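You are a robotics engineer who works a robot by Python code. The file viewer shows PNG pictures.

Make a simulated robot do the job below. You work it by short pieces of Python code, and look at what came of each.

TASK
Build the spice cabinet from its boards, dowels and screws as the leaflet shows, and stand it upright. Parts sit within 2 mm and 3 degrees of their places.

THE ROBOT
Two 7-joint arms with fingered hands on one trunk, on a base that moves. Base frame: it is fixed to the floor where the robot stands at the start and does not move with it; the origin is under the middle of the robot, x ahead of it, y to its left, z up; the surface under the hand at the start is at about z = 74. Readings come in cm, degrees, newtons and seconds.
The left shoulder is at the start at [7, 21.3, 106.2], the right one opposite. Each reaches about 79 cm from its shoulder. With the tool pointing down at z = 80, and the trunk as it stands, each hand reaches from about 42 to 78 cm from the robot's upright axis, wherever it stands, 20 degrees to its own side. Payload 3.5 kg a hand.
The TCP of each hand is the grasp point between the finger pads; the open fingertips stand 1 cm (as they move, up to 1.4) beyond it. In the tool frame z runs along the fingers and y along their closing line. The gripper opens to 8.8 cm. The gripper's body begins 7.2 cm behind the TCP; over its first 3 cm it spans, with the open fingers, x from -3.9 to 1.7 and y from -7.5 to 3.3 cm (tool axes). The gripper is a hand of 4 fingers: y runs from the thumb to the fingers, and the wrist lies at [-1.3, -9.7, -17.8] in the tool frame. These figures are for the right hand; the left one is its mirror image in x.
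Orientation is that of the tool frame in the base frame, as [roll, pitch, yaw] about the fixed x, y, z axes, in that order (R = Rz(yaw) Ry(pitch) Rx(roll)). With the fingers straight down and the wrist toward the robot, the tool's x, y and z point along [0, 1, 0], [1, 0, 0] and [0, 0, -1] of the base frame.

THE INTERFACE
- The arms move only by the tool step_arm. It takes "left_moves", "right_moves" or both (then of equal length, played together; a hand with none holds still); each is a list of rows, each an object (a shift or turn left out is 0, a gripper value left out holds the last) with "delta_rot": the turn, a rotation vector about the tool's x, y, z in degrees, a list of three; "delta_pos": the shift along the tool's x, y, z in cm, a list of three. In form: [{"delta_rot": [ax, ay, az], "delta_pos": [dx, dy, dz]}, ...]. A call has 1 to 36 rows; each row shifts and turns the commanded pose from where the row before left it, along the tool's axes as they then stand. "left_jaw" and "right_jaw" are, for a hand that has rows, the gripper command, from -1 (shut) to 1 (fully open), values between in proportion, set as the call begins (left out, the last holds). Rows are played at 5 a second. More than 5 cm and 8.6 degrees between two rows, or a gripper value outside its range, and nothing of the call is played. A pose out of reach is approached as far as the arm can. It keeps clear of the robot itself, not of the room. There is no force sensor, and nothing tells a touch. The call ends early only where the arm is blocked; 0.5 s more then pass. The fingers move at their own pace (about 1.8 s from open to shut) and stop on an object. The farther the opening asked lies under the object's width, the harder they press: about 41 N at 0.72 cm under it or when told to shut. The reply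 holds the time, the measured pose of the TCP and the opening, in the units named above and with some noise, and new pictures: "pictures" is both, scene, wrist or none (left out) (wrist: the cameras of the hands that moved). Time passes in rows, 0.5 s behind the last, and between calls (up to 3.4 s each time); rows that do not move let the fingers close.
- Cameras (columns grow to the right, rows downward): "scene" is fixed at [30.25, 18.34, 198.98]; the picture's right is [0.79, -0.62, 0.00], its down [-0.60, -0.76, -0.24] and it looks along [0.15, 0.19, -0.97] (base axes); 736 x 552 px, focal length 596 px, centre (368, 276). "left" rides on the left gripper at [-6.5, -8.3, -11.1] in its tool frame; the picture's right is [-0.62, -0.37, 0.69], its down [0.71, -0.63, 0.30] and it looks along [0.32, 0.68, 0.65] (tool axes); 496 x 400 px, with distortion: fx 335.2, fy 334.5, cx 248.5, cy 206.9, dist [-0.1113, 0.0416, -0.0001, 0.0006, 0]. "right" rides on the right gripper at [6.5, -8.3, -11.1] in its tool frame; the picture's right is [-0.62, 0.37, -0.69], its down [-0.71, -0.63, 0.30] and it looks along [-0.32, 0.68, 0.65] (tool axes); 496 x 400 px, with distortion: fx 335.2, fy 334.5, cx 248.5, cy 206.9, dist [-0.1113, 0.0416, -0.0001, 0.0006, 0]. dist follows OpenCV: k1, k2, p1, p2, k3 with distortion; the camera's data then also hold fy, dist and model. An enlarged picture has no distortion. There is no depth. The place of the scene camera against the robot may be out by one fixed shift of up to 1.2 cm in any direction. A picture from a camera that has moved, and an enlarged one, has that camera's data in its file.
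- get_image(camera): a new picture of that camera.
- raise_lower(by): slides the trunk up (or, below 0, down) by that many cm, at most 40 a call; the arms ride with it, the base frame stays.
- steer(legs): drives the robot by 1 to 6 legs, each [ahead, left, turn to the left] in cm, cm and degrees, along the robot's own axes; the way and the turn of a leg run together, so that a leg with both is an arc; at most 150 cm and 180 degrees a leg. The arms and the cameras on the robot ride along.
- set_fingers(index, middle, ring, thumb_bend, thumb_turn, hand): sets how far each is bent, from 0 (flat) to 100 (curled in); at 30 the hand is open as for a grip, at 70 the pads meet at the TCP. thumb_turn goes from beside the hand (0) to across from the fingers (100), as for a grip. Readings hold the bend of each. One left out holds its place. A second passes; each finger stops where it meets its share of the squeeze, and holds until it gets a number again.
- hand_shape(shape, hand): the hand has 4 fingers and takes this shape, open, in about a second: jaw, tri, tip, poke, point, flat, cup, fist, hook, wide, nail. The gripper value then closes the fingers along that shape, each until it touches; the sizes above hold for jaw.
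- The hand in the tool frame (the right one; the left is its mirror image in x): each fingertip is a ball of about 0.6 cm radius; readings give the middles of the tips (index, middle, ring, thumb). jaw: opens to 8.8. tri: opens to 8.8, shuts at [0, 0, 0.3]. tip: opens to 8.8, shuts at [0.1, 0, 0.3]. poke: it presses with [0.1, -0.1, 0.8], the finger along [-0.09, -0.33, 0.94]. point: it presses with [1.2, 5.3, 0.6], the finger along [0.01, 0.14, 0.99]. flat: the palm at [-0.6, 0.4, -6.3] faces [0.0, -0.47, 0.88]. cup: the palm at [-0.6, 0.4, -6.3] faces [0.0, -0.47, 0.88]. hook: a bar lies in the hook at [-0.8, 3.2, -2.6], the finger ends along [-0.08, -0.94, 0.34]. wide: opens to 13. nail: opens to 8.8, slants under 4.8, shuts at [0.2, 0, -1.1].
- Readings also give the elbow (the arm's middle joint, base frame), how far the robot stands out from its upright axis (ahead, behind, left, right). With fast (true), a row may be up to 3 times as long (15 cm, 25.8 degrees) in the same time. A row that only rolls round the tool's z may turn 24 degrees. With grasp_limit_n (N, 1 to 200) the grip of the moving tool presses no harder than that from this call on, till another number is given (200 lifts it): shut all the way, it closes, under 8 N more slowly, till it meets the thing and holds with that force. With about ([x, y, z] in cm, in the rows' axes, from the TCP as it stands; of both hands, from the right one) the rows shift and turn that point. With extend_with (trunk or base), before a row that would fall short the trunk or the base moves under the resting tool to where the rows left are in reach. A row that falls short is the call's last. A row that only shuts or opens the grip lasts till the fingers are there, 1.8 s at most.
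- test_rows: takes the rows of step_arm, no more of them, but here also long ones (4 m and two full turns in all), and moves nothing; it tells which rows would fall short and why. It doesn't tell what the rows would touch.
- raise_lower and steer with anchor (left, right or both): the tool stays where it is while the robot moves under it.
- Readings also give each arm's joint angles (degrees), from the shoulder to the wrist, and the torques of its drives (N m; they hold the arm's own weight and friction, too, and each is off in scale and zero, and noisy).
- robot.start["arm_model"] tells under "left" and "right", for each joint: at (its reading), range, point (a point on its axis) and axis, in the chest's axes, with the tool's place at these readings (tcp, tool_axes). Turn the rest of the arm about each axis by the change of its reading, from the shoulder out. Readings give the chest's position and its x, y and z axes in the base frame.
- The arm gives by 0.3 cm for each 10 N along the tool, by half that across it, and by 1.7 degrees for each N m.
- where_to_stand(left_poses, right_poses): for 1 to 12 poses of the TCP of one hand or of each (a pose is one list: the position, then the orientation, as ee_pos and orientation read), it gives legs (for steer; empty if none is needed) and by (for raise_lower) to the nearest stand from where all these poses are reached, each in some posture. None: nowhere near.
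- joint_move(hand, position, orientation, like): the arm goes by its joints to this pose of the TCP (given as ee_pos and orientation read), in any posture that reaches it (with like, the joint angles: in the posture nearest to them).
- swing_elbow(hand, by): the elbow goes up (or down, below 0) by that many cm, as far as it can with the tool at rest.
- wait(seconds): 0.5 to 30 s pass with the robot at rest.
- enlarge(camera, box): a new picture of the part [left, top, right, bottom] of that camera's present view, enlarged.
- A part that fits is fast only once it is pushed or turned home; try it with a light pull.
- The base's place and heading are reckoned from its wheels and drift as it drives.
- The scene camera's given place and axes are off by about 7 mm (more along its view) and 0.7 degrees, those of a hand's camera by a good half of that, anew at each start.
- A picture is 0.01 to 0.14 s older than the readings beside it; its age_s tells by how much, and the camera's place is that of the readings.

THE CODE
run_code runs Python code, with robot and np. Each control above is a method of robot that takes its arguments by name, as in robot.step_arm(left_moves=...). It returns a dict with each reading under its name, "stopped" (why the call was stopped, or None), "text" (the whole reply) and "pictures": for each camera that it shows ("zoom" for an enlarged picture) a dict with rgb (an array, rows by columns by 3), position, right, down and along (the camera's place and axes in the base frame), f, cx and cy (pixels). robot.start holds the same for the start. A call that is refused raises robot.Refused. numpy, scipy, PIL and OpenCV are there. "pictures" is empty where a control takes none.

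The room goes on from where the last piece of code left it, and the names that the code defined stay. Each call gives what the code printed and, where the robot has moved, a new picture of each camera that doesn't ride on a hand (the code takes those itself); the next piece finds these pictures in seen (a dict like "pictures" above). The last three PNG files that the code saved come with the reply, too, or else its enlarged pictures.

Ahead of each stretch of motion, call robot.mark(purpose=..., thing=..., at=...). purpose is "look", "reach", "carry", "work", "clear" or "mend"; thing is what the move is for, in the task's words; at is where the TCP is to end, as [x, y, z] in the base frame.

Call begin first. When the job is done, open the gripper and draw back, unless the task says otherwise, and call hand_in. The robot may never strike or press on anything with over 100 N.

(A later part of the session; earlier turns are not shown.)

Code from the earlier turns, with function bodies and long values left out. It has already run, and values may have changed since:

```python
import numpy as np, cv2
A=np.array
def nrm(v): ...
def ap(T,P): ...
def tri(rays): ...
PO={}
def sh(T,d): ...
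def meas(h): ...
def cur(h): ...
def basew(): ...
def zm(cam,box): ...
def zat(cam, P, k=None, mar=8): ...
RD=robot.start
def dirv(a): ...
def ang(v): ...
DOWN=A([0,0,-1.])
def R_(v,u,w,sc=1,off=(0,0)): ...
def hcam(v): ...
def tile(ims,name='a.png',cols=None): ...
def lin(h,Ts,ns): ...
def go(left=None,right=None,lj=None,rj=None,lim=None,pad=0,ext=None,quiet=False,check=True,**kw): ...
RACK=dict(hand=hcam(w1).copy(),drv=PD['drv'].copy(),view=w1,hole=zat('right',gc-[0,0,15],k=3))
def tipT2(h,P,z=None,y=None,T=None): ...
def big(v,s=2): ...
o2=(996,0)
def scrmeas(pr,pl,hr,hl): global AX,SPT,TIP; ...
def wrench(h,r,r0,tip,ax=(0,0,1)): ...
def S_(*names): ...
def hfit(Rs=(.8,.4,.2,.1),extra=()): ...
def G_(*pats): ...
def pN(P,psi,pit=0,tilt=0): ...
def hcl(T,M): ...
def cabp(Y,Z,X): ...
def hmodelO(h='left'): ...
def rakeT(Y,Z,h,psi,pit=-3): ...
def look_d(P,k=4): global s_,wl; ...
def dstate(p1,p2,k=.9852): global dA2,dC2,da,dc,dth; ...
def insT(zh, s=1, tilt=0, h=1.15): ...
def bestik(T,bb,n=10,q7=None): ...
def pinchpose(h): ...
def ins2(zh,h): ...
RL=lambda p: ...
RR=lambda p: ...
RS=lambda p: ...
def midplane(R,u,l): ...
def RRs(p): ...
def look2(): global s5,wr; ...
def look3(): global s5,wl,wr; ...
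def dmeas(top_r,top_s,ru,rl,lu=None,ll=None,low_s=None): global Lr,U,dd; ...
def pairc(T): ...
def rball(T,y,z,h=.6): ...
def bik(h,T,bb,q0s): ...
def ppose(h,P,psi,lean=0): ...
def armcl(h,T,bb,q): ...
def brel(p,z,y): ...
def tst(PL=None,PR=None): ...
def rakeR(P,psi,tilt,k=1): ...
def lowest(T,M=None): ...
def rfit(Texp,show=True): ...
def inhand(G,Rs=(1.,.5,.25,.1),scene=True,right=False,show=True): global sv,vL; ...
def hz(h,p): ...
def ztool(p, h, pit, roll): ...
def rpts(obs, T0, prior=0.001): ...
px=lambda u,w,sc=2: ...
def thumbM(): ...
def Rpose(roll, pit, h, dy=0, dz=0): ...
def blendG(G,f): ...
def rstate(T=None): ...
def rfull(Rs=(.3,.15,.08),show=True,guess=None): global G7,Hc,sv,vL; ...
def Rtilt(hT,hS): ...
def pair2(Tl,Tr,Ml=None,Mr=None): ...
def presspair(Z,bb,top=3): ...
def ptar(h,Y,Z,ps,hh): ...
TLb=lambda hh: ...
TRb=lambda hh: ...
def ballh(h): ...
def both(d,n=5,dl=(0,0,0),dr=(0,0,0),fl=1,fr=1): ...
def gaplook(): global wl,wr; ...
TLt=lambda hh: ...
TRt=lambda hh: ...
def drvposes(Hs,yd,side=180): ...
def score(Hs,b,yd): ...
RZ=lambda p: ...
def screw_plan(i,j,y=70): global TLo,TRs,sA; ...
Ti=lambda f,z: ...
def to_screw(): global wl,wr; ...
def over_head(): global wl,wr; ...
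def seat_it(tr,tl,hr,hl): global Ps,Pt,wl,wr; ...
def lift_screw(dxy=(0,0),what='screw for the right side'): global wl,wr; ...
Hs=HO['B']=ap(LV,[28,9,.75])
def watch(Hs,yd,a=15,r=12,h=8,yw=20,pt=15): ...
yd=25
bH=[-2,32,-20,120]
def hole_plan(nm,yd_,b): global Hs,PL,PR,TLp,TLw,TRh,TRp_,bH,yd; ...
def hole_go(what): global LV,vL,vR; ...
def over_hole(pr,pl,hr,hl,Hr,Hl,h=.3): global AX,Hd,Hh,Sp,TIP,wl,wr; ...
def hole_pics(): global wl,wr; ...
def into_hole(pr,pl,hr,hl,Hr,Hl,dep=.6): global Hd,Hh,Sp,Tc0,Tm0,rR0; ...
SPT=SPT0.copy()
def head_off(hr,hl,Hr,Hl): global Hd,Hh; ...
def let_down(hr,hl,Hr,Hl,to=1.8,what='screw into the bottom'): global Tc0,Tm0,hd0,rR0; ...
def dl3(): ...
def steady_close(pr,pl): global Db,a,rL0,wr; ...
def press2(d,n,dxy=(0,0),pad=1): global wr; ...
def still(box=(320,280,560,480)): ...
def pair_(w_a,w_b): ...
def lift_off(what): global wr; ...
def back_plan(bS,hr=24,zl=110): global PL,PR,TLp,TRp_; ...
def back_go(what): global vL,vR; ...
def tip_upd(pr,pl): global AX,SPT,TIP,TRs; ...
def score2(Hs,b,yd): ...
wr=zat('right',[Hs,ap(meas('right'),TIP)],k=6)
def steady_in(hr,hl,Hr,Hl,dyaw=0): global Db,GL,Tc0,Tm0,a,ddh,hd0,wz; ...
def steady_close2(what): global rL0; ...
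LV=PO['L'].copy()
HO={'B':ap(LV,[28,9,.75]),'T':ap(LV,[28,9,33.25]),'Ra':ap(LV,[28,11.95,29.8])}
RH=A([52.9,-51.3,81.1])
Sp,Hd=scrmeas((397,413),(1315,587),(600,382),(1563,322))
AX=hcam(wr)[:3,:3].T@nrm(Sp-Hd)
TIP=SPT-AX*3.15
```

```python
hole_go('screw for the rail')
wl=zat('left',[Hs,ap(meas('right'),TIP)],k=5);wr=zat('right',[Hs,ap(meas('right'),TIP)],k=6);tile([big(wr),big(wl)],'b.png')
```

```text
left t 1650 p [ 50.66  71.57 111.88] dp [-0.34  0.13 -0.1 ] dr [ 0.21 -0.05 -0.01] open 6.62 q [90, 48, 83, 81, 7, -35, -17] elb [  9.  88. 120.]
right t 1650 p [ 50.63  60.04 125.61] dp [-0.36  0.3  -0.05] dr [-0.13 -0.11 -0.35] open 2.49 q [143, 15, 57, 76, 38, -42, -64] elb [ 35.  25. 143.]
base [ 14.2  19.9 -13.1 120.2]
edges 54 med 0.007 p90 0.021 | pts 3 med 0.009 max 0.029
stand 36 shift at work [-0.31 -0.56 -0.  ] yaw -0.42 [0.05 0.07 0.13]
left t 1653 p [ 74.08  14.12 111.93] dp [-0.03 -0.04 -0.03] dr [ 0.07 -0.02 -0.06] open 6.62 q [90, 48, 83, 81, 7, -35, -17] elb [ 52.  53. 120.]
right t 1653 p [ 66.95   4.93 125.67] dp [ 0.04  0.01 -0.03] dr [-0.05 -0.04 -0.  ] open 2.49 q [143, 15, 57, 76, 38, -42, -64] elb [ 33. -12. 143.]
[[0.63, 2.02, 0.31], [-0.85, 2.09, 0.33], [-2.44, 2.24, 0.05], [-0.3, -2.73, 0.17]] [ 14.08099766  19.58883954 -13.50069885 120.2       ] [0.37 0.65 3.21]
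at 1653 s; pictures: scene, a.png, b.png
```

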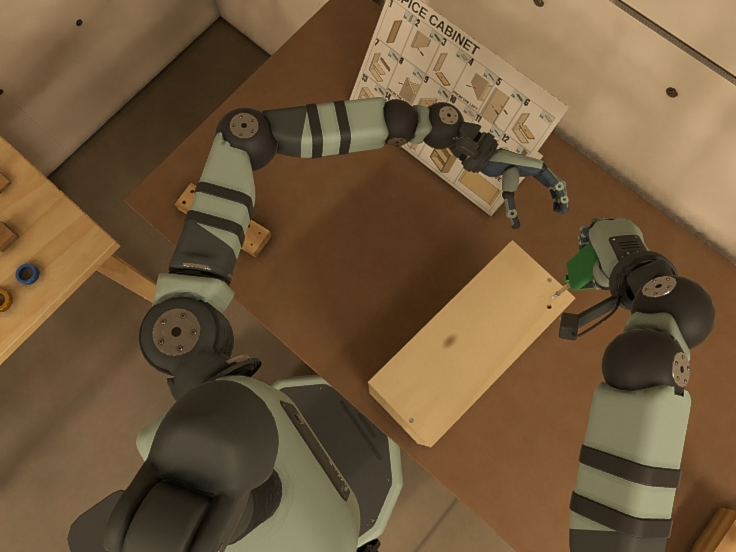

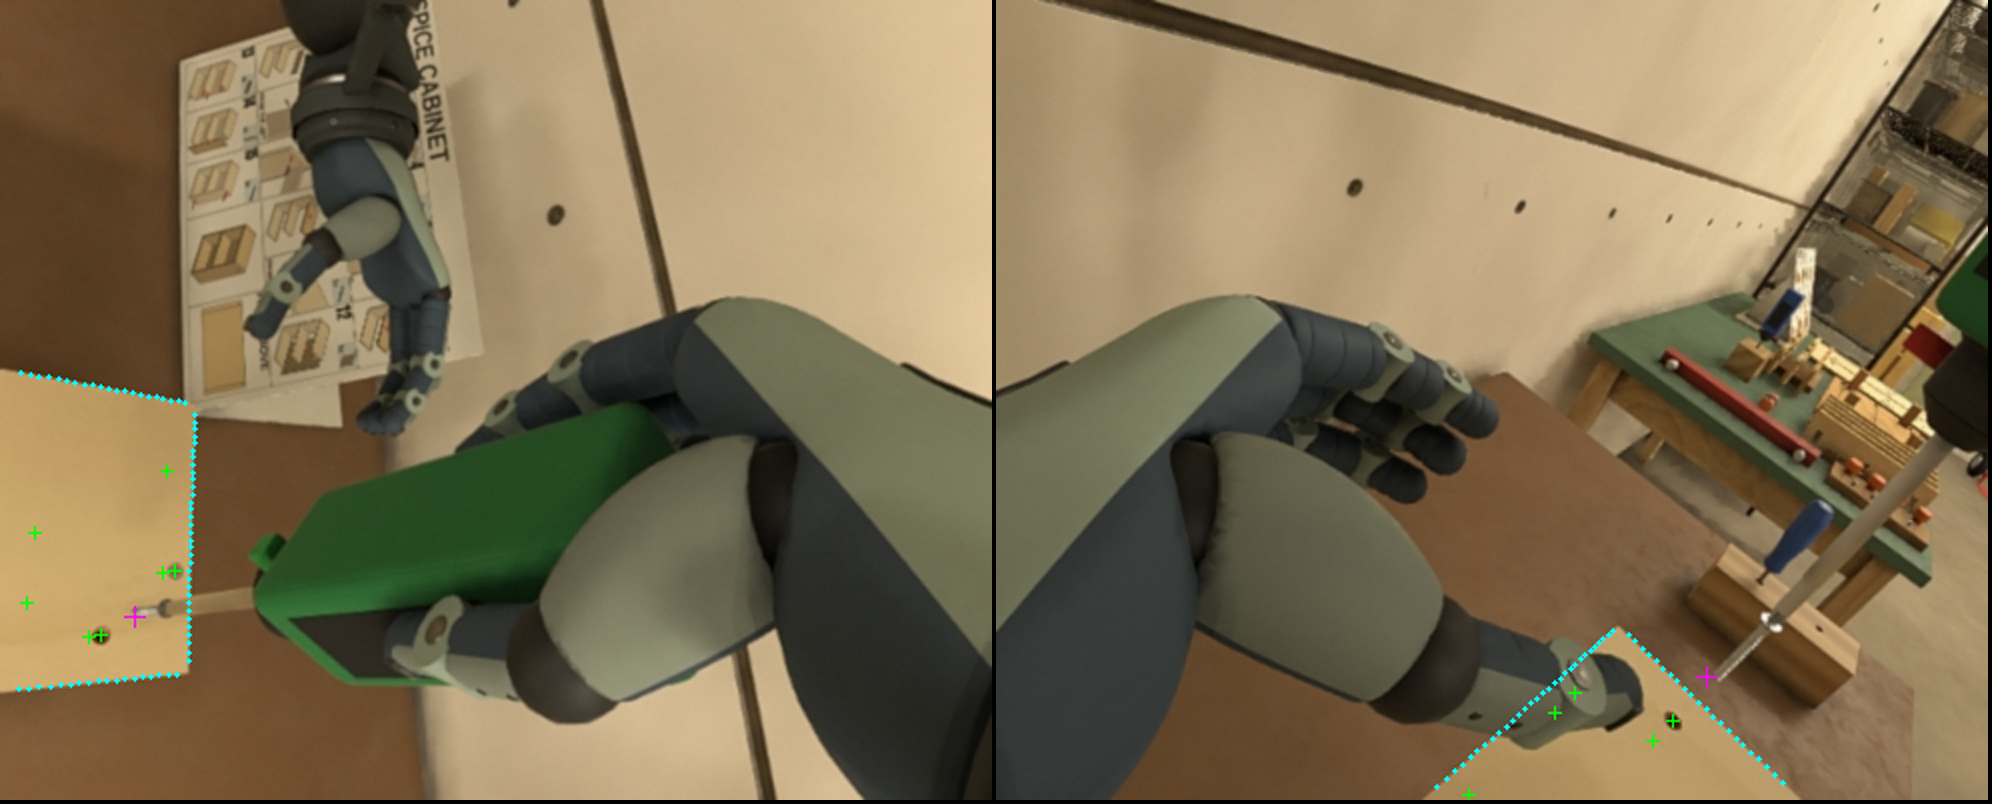

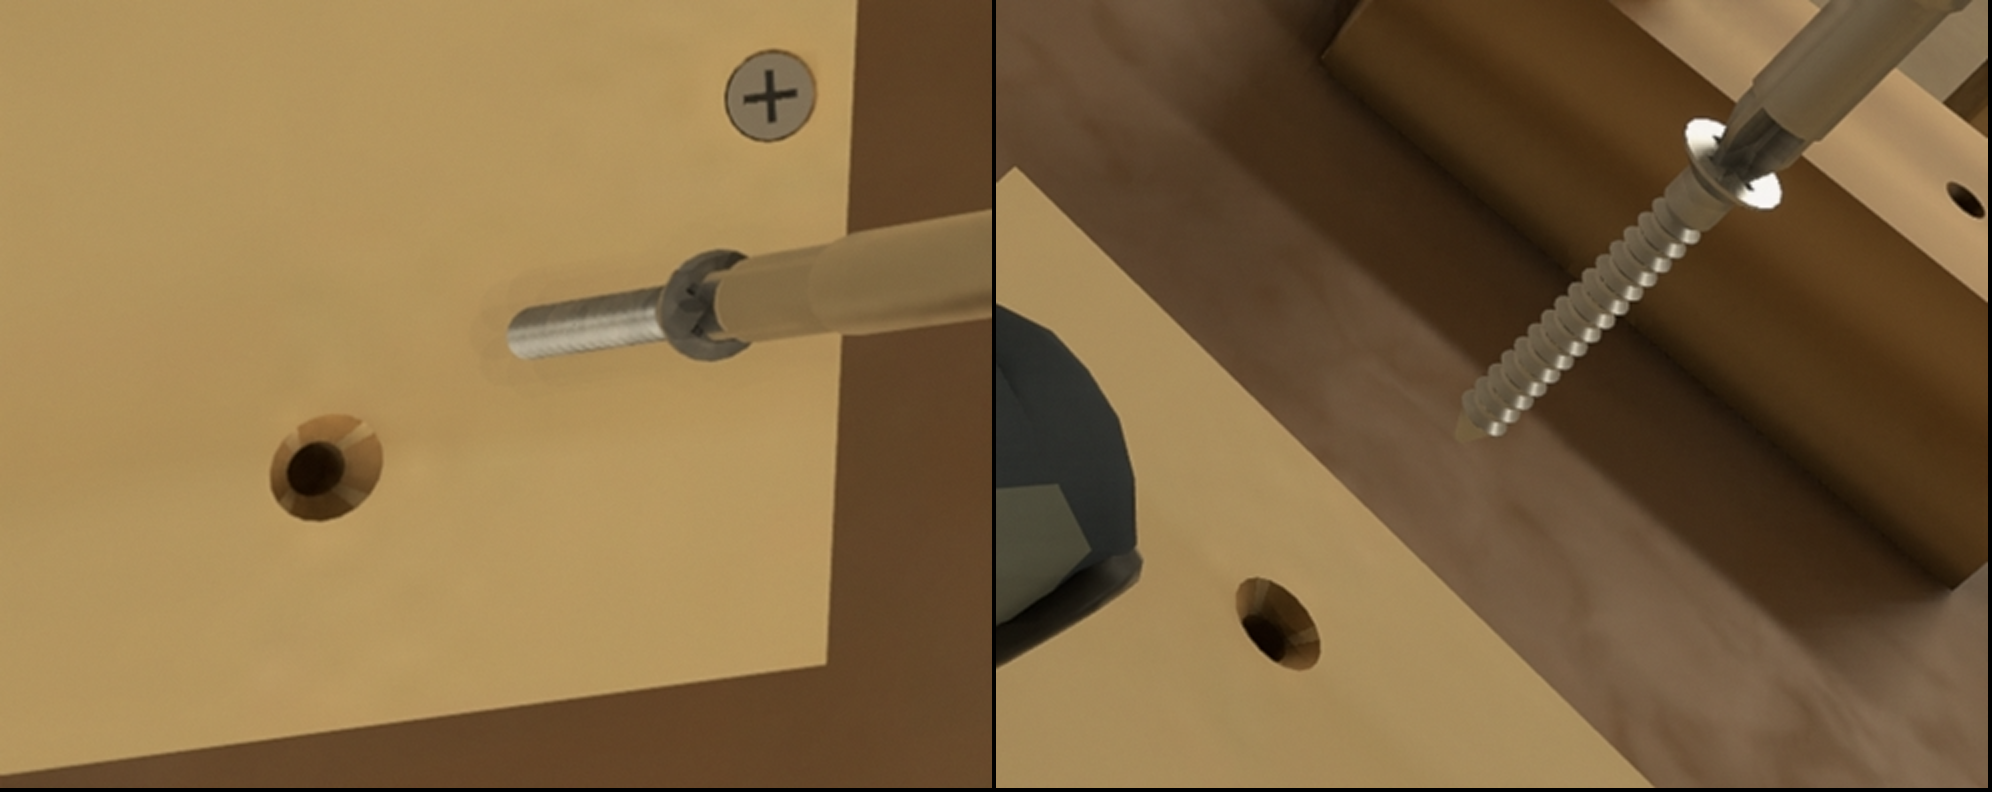

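```python
over_hole((513,336),(1459,438),(715,305),(1733,164),(326.5,467.5),(1278,624),h=.2)
```

```text
SPT [ 1.11 -0.65 20.32] len 3.50 ax [ 0.09  -0.022  0.996] dir [-0.001  0.001 -1.   ] [0.002 0.002 0.01  0.01 ]
[ 67.07   3.49 101.97] [0.004641434608764289, 0.0046414346087764] [-0.17 -0.81 -3.34] [[0.63, 2.02, 0.31], [-0.85, 2.09, 0.33], [-2.44, 2.24, 0.05], [-0.3, -2.73, 0.17]]
at 1655 s; pictures: scene, a.png
```

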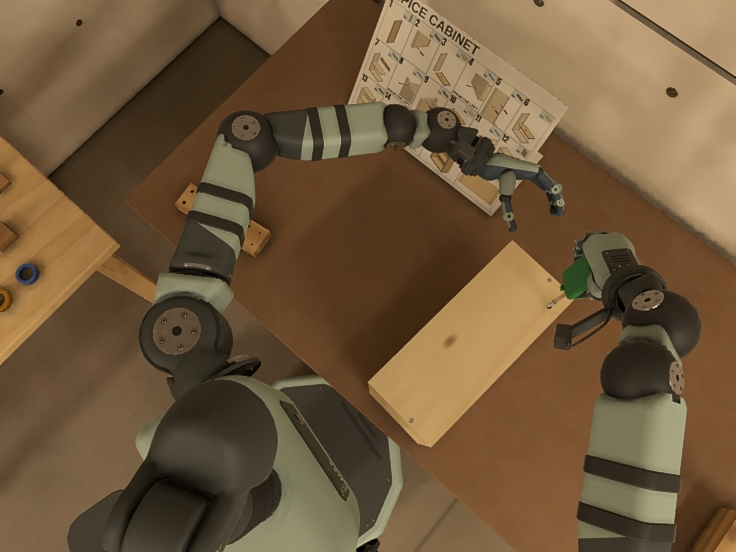

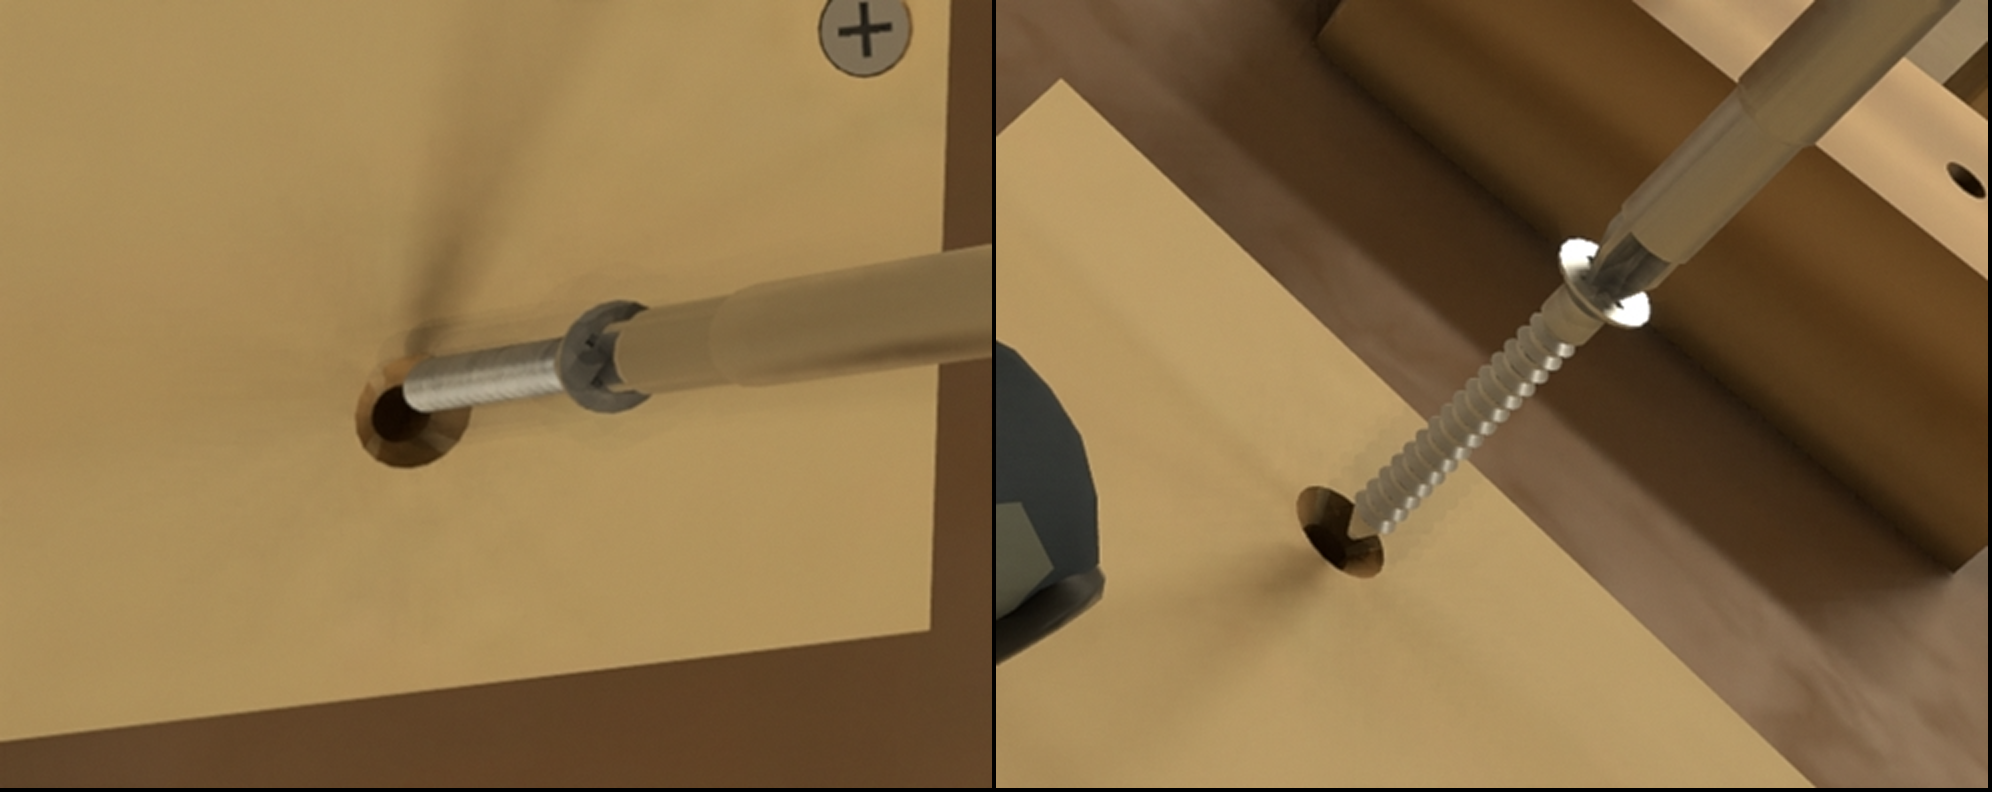

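```python
Sp,Hd=scrmeas((410,389),(1352,535),(616,356),(1605,283));Hh,e=tri([R_(wr,414,411,2),R_(wl,1340,532,2,o2)]);dd=Hh-Sp;print(dd.round(2))
T0=cur('right');rR0=RD
go(right=lin('right',[sh(T0,[dd[0]*.9,dd[1]*.9,dd[2]+.12]),sh(T0,[dd[0]*.9,dd[1]*.9,dd[2]-.45])],[2,2]),pad=1,quiet=True);print(wrench('right',RD,rR0,TIP)[:2])
hole_pics()
```

```text
SPT [ 1.06 -0.62 20.4 ] len 3.52 ax [ 0.088 -0.025  0.996] dir [-0.002 -0.003 -1.   ] [0.042 0.042 0.025 0.025]
[ 0.07 -0.16 -0.17]
(array([ 0.2,  0.2, -0.6]), np.float64(-0.03))
at 1656 s; pictures: scene, a.png
```

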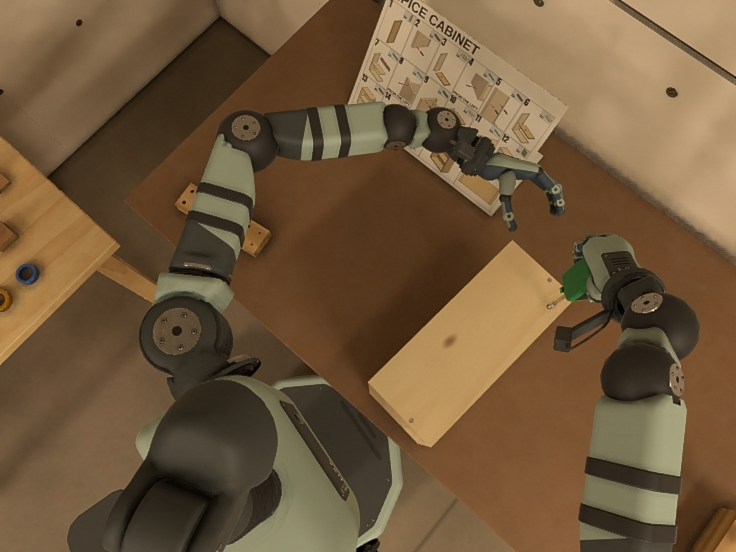

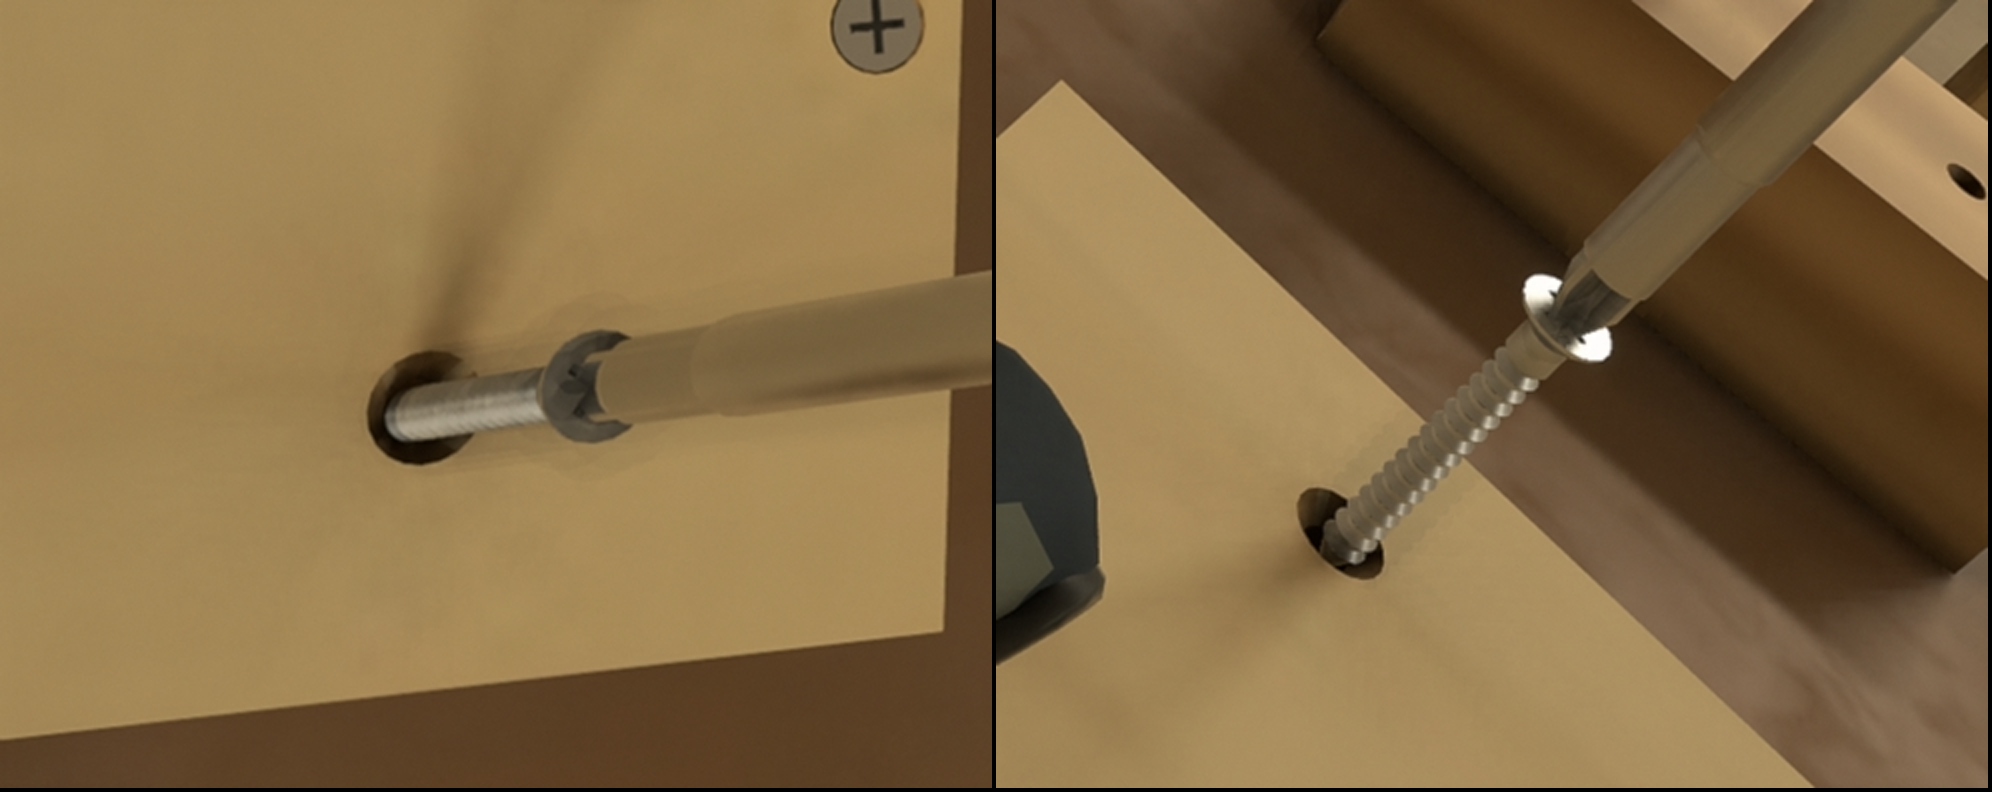

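```python
let_down((597,386),(1567,318),(424,408),(1341,533.5),what='screw into the rail')
```

```text
hole-head [ 0.06  0.03 -3.11] head in hand [ 0.77 -0.53 16.99]
t 1658.1 F right (array([-0.5, -0.3,  0.1]), np.float64(-0.01)) head est 1.81 cmd 1.80 [[0.63, 2.02], [-0.85, 2.09], [-2.44, 2.24], [-0.3, -2.73]]
at 1658 s; pictures: scene, a.png
```

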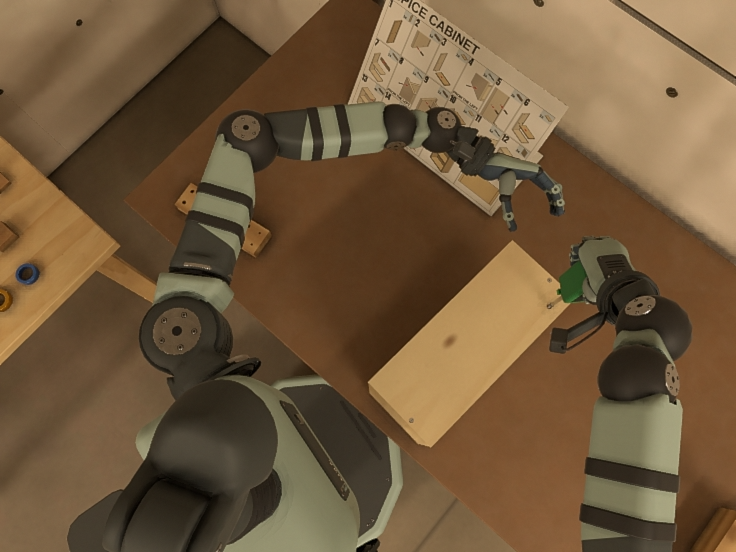

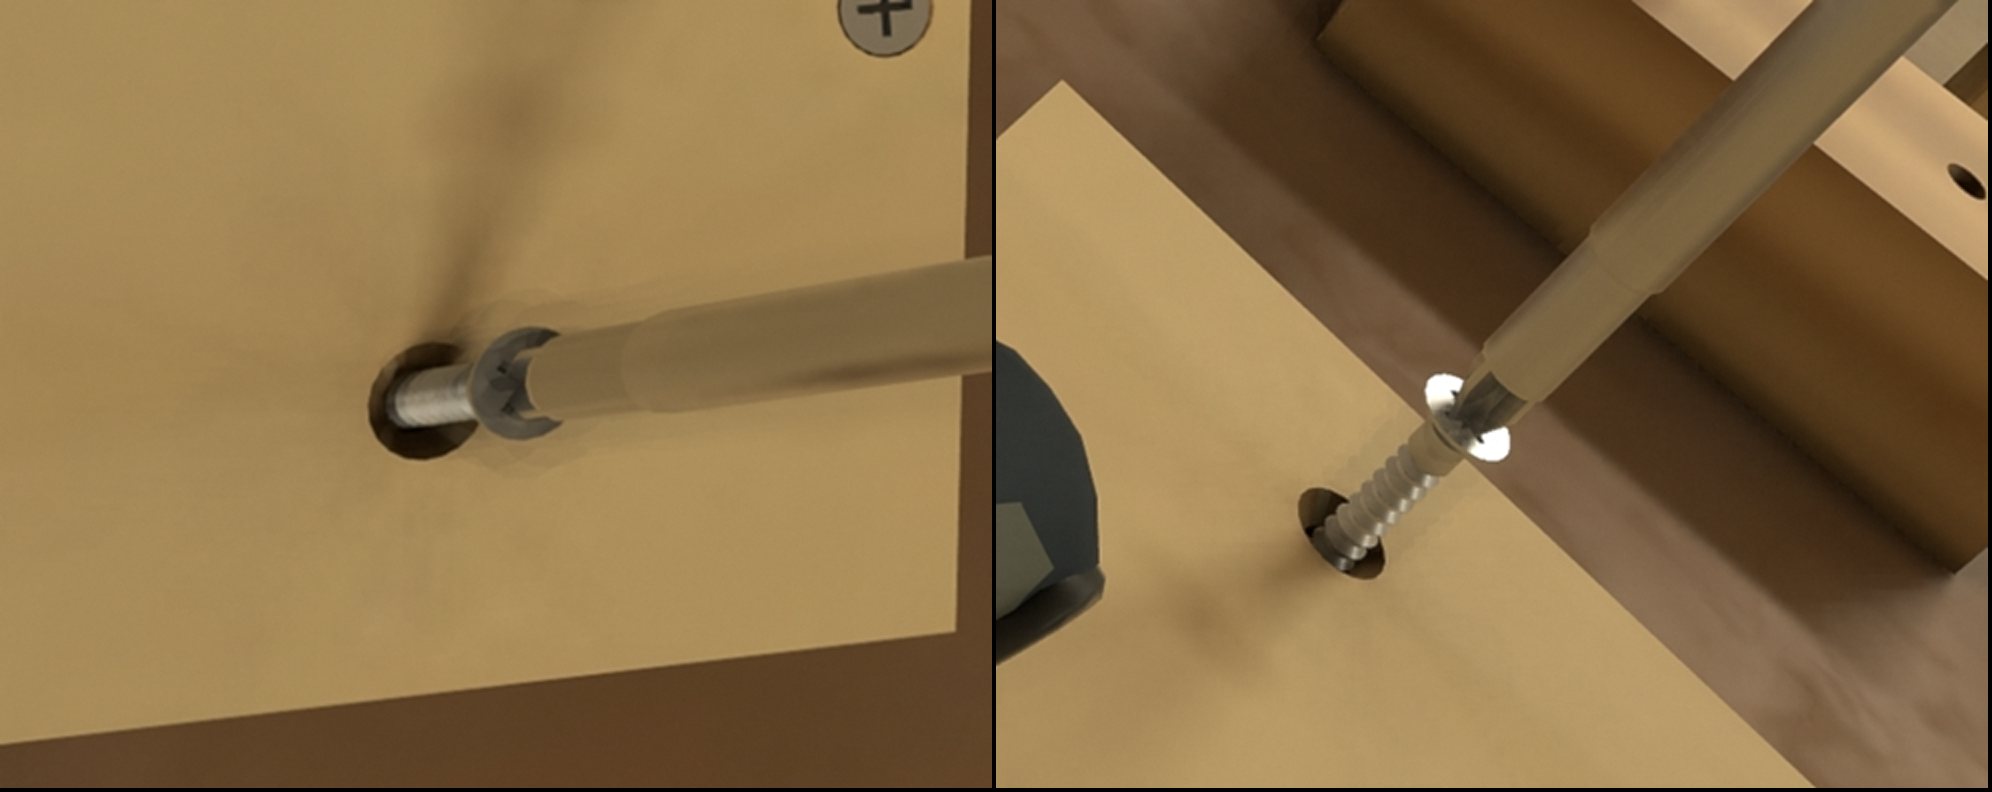

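```python
steady_in((526,383),(1467,417),(426,401),(1342,534))
```

```text
hole-head [ 0.04 -0.02 -1.77] head in hand [ 0.74 -0.53 16.94]
tilt [-0.001 -0.    -1.   ]
margin L [65, 62, 56, 55, 54, 54]
margin R [33, 33, 33, 33, 33, 33]
world L [8, 10, 11, 11, 11, 11]
world R [0, 0, 0, 0, 0, 0]
pair [10, 6, 3, 0, -1, -1]
[[ 0.04  3.95  6.73]
 [ 0.06  3.99  8.15]
 [ 0.23  4.1   9.62]
 [ 0.03 -3.72  7.22]]
at 1661 s; pictures: scene, a.png
```

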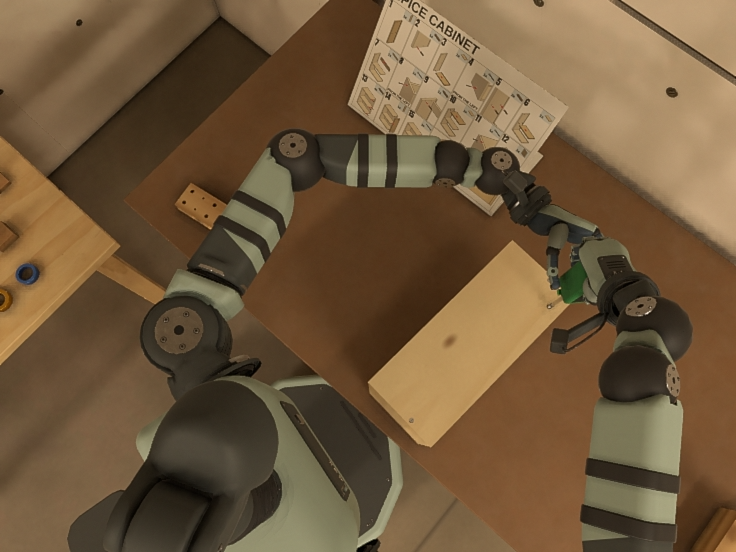

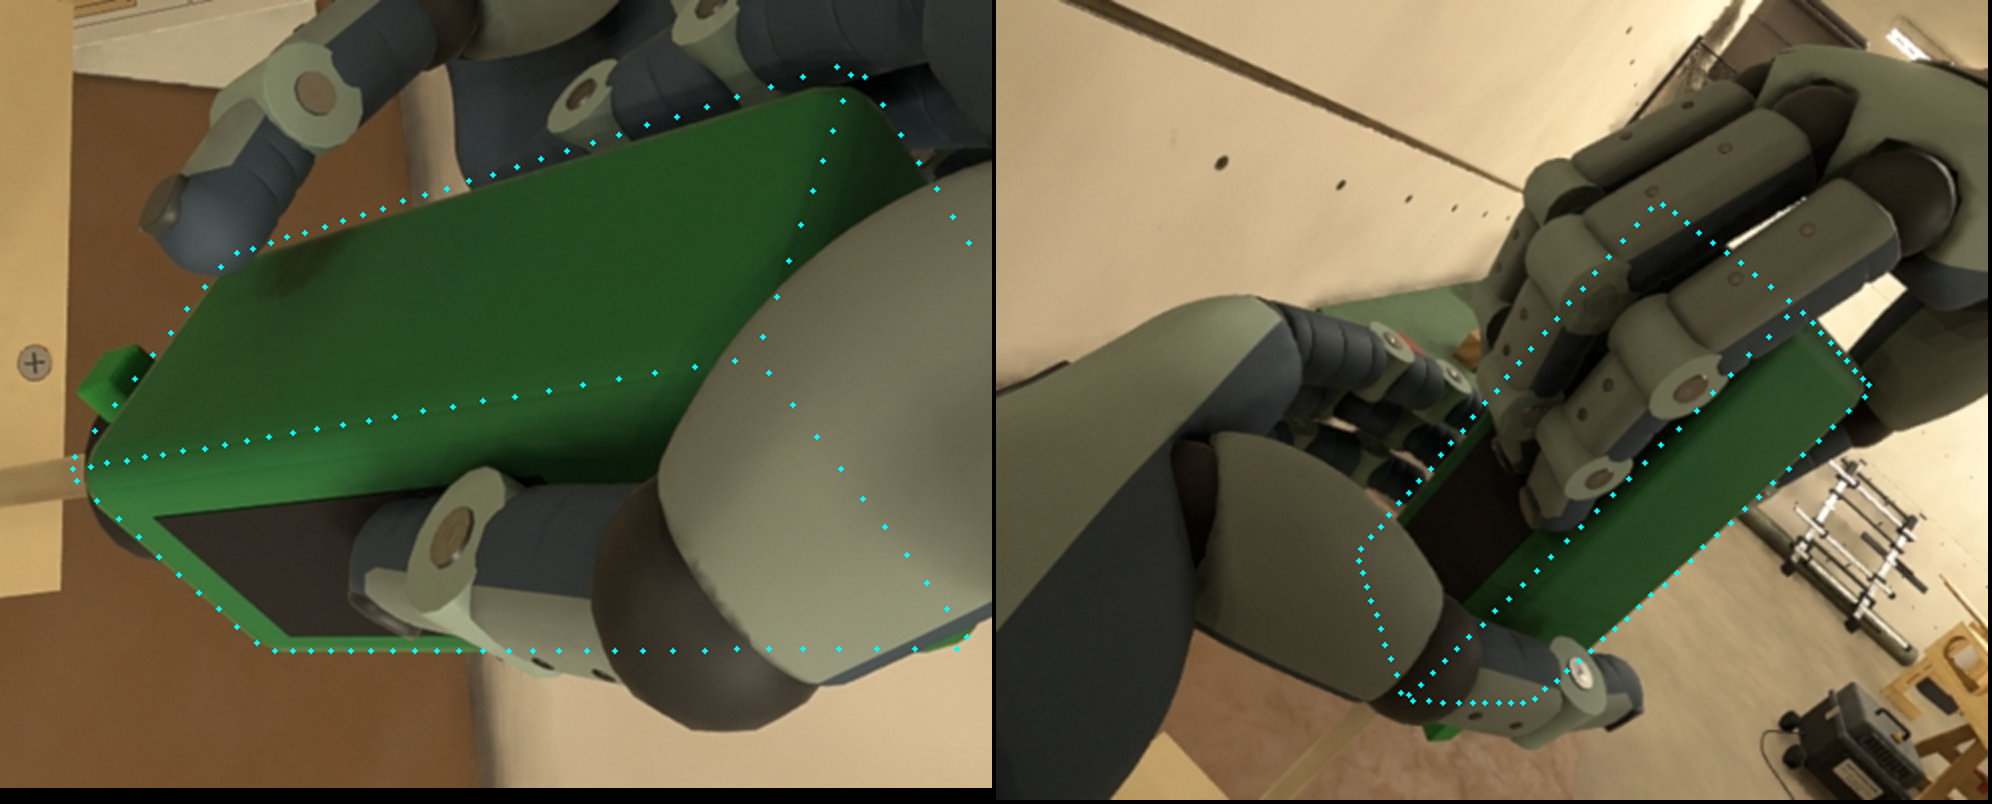

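```python
steady_close2('screw into the rail');press2(1.6,11,ddh[:2]*.8)
```

```text
[-0.02  0.18 -0.  ]
right (array([-1. , -0.2,  0.6]), np.float64(-0.05)) [[0.63, 2.02, 0.31], [-0.85, 2.09, 0.33], [-2.31, 2.28, 0.07], [-0.21, -2.69, 0.25]] [[-0.37, 2.32, 0.34], [1.01, 2.26, 0.32], [2.4, 2.31, 0.1], [-0.01, -2.51, 0.21]]
t 1665.4 left F [-4.1  1.6 -9.3] right (array([  0.5,  -1.9, -11.6]), np.float64(0.31)) head est 1.03 cmd 0.17 [[0.63, 2.02], [-0.85, 2.09], [-2.31, 2.2], [-0.38, -2.67]] [[-0.74, 2.21], [0.85, 2.31], [2.17, 2.32], [-0.29, -2.5]]
at 1666 s; pictures: scene, a.png
```

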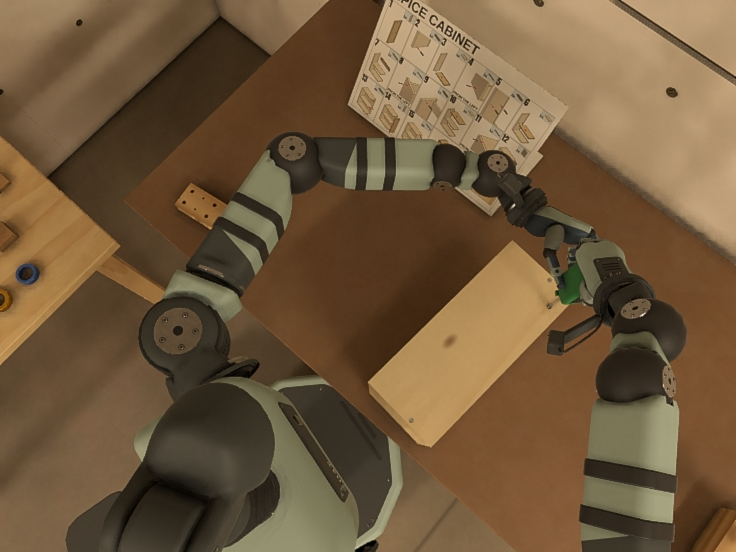

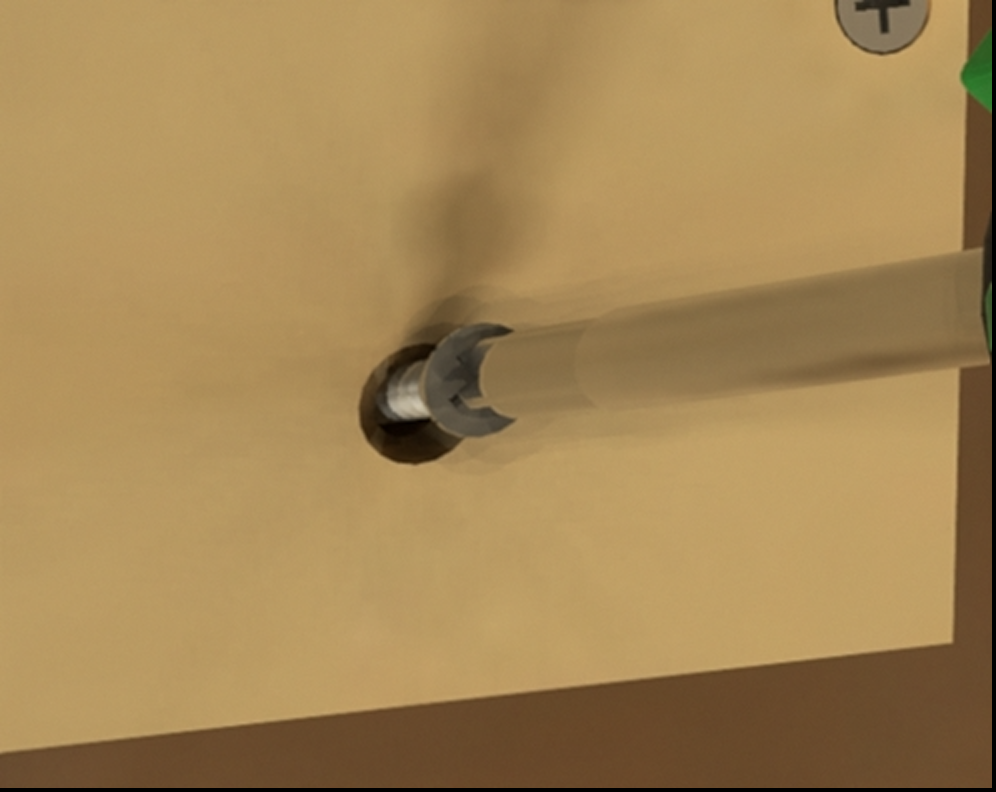

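```python
press2(1.85,16,pad=5);w_a=wr;tile([big(wr)],'b.png');still()
```

```text
t 1673.0 left F [ -8.1   2.3 -20. ] right (array([ -0.4,  -2.3, -20.3]), np.float64(0.24)) head est -0.31 cmd -1.68 [[0.6, 1.94], [-0.85, 2.09], [-2.33, 2.43], [-0.64, -2.78]] [[-0.74, 2.21], [0.68, 2.24], [2.26, 2.2], [-0.5, -2.54]]
left F [ -8.4   2.8 -19.8] (array([ -2.2,  -0.9, -19.4]), np.float64(1.48)) right (array([ -0. ,  -2.2, -20.7]), np.float64(0.25))
at 1674 s; pictures: scene, b.png, a.png
```

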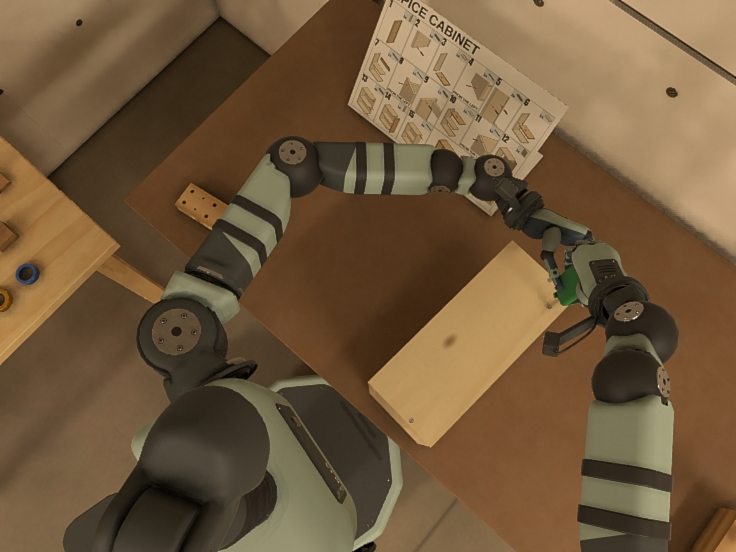

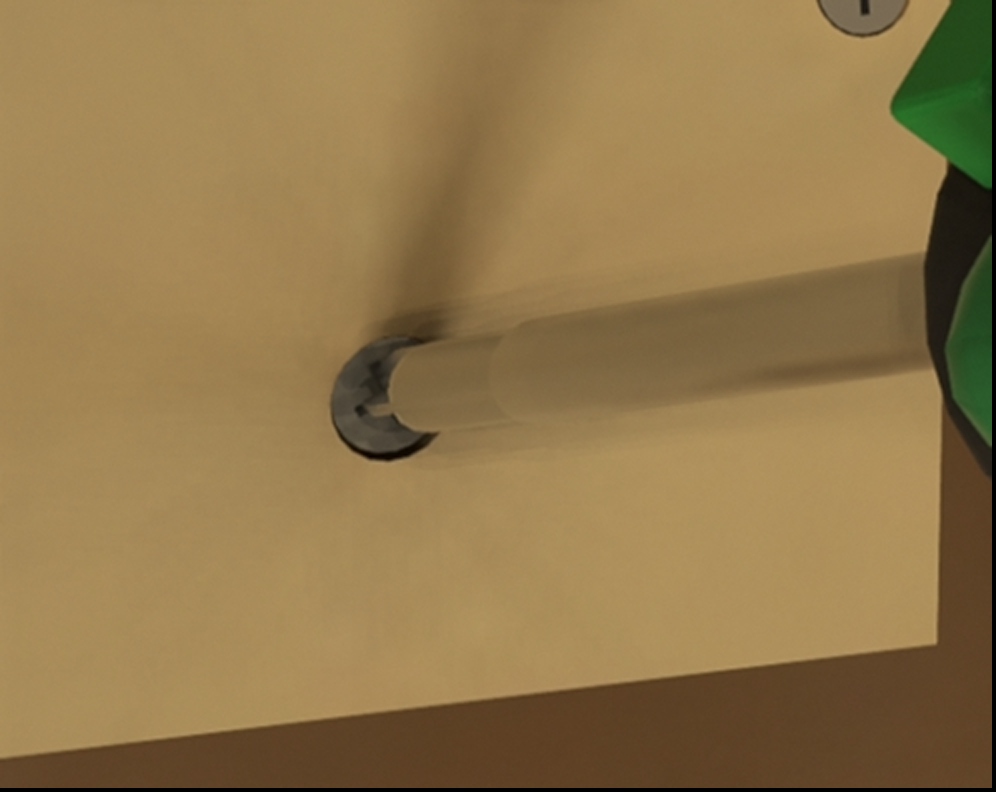

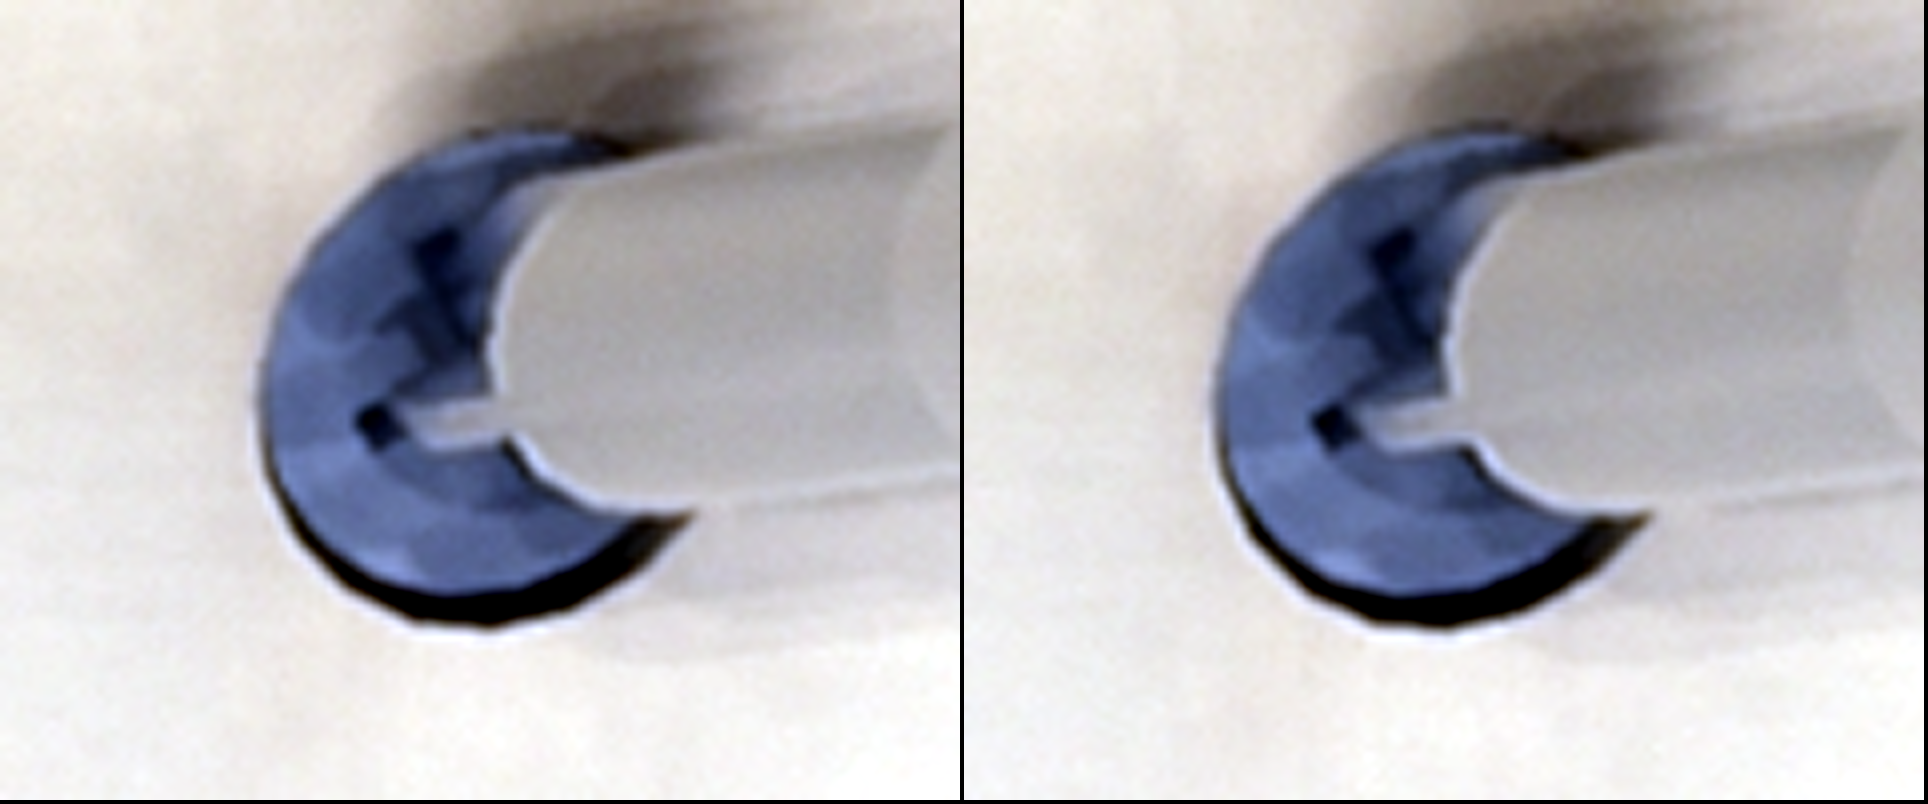

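```python
lift_off('screw in the rail');tile([big(wr),big(zm('right',[110,180,350,373]))],'a.png')
S_('tipc','tiparc','bgrip','lgrip','setcab','flatten','hmodel','hclear','spheres','withcab','armpts','pfit','corners','model')
print(basew(),RD['left_joint angles'])
```

```text
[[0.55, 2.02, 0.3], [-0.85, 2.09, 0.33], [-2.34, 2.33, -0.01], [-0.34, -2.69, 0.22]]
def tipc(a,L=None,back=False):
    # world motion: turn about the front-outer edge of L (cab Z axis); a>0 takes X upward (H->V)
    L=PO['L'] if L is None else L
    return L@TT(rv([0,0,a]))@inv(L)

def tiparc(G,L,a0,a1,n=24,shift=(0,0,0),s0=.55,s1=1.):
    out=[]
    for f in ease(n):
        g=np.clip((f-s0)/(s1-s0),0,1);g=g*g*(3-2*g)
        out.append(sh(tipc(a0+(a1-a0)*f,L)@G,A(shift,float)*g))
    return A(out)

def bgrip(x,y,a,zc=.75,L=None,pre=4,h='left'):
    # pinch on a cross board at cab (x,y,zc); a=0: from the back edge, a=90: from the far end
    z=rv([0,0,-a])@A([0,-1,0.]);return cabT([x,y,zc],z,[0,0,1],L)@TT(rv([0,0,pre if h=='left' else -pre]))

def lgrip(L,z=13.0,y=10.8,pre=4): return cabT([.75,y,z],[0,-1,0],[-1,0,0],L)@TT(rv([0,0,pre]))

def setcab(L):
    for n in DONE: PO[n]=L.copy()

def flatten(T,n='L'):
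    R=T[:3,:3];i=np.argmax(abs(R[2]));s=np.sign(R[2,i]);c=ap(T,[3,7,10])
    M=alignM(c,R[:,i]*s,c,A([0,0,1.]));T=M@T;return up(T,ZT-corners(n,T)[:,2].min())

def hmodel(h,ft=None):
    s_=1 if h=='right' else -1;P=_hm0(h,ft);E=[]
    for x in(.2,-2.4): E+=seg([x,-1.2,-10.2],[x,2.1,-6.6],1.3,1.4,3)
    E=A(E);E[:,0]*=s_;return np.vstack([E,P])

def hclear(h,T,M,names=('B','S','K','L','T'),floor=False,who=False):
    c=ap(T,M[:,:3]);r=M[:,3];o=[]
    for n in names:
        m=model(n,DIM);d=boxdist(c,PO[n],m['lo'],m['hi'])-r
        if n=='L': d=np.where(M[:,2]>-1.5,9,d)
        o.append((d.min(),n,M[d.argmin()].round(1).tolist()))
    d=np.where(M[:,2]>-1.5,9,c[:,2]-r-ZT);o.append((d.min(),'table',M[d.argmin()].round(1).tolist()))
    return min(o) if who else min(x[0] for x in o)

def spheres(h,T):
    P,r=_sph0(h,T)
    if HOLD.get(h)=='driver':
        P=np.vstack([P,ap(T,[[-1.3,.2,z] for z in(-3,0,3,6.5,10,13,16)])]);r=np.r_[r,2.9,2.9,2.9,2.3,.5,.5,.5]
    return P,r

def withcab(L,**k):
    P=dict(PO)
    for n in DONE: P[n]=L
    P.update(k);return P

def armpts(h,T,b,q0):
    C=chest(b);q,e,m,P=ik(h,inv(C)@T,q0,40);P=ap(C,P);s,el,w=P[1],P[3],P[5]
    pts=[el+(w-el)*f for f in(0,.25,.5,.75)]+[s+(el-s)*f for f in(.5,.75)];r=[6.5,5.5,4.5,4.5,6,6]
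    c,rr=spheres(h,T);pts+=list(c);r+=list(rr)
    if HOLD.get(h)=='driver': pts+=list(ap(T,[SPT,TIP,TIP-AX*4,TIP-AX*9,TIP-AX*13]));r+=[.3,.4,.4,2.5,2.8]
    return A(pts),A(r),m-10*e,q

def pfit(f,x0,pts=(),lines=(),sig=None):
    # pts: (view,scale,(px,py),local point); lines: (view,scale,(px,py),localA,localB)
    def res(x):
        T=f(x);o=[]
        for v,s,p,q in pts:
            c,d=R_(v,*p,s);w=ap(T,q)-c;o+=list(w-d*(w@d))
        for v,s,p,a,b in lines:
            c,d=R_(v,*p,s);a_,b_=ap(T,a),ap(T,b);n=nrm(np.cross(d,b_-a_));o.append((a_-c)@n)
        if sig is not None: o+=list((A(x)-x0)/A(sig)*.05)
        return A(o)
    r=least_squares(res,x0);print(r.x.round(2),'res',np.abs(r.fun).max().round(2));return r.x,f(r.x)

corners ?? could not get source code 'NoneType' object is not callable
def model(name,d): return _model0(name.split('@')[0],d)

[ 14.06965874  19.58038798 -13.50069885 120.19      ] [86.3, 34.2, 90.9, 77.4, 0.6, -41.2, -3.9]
at 1675 s; pictures: scene, a.png
```

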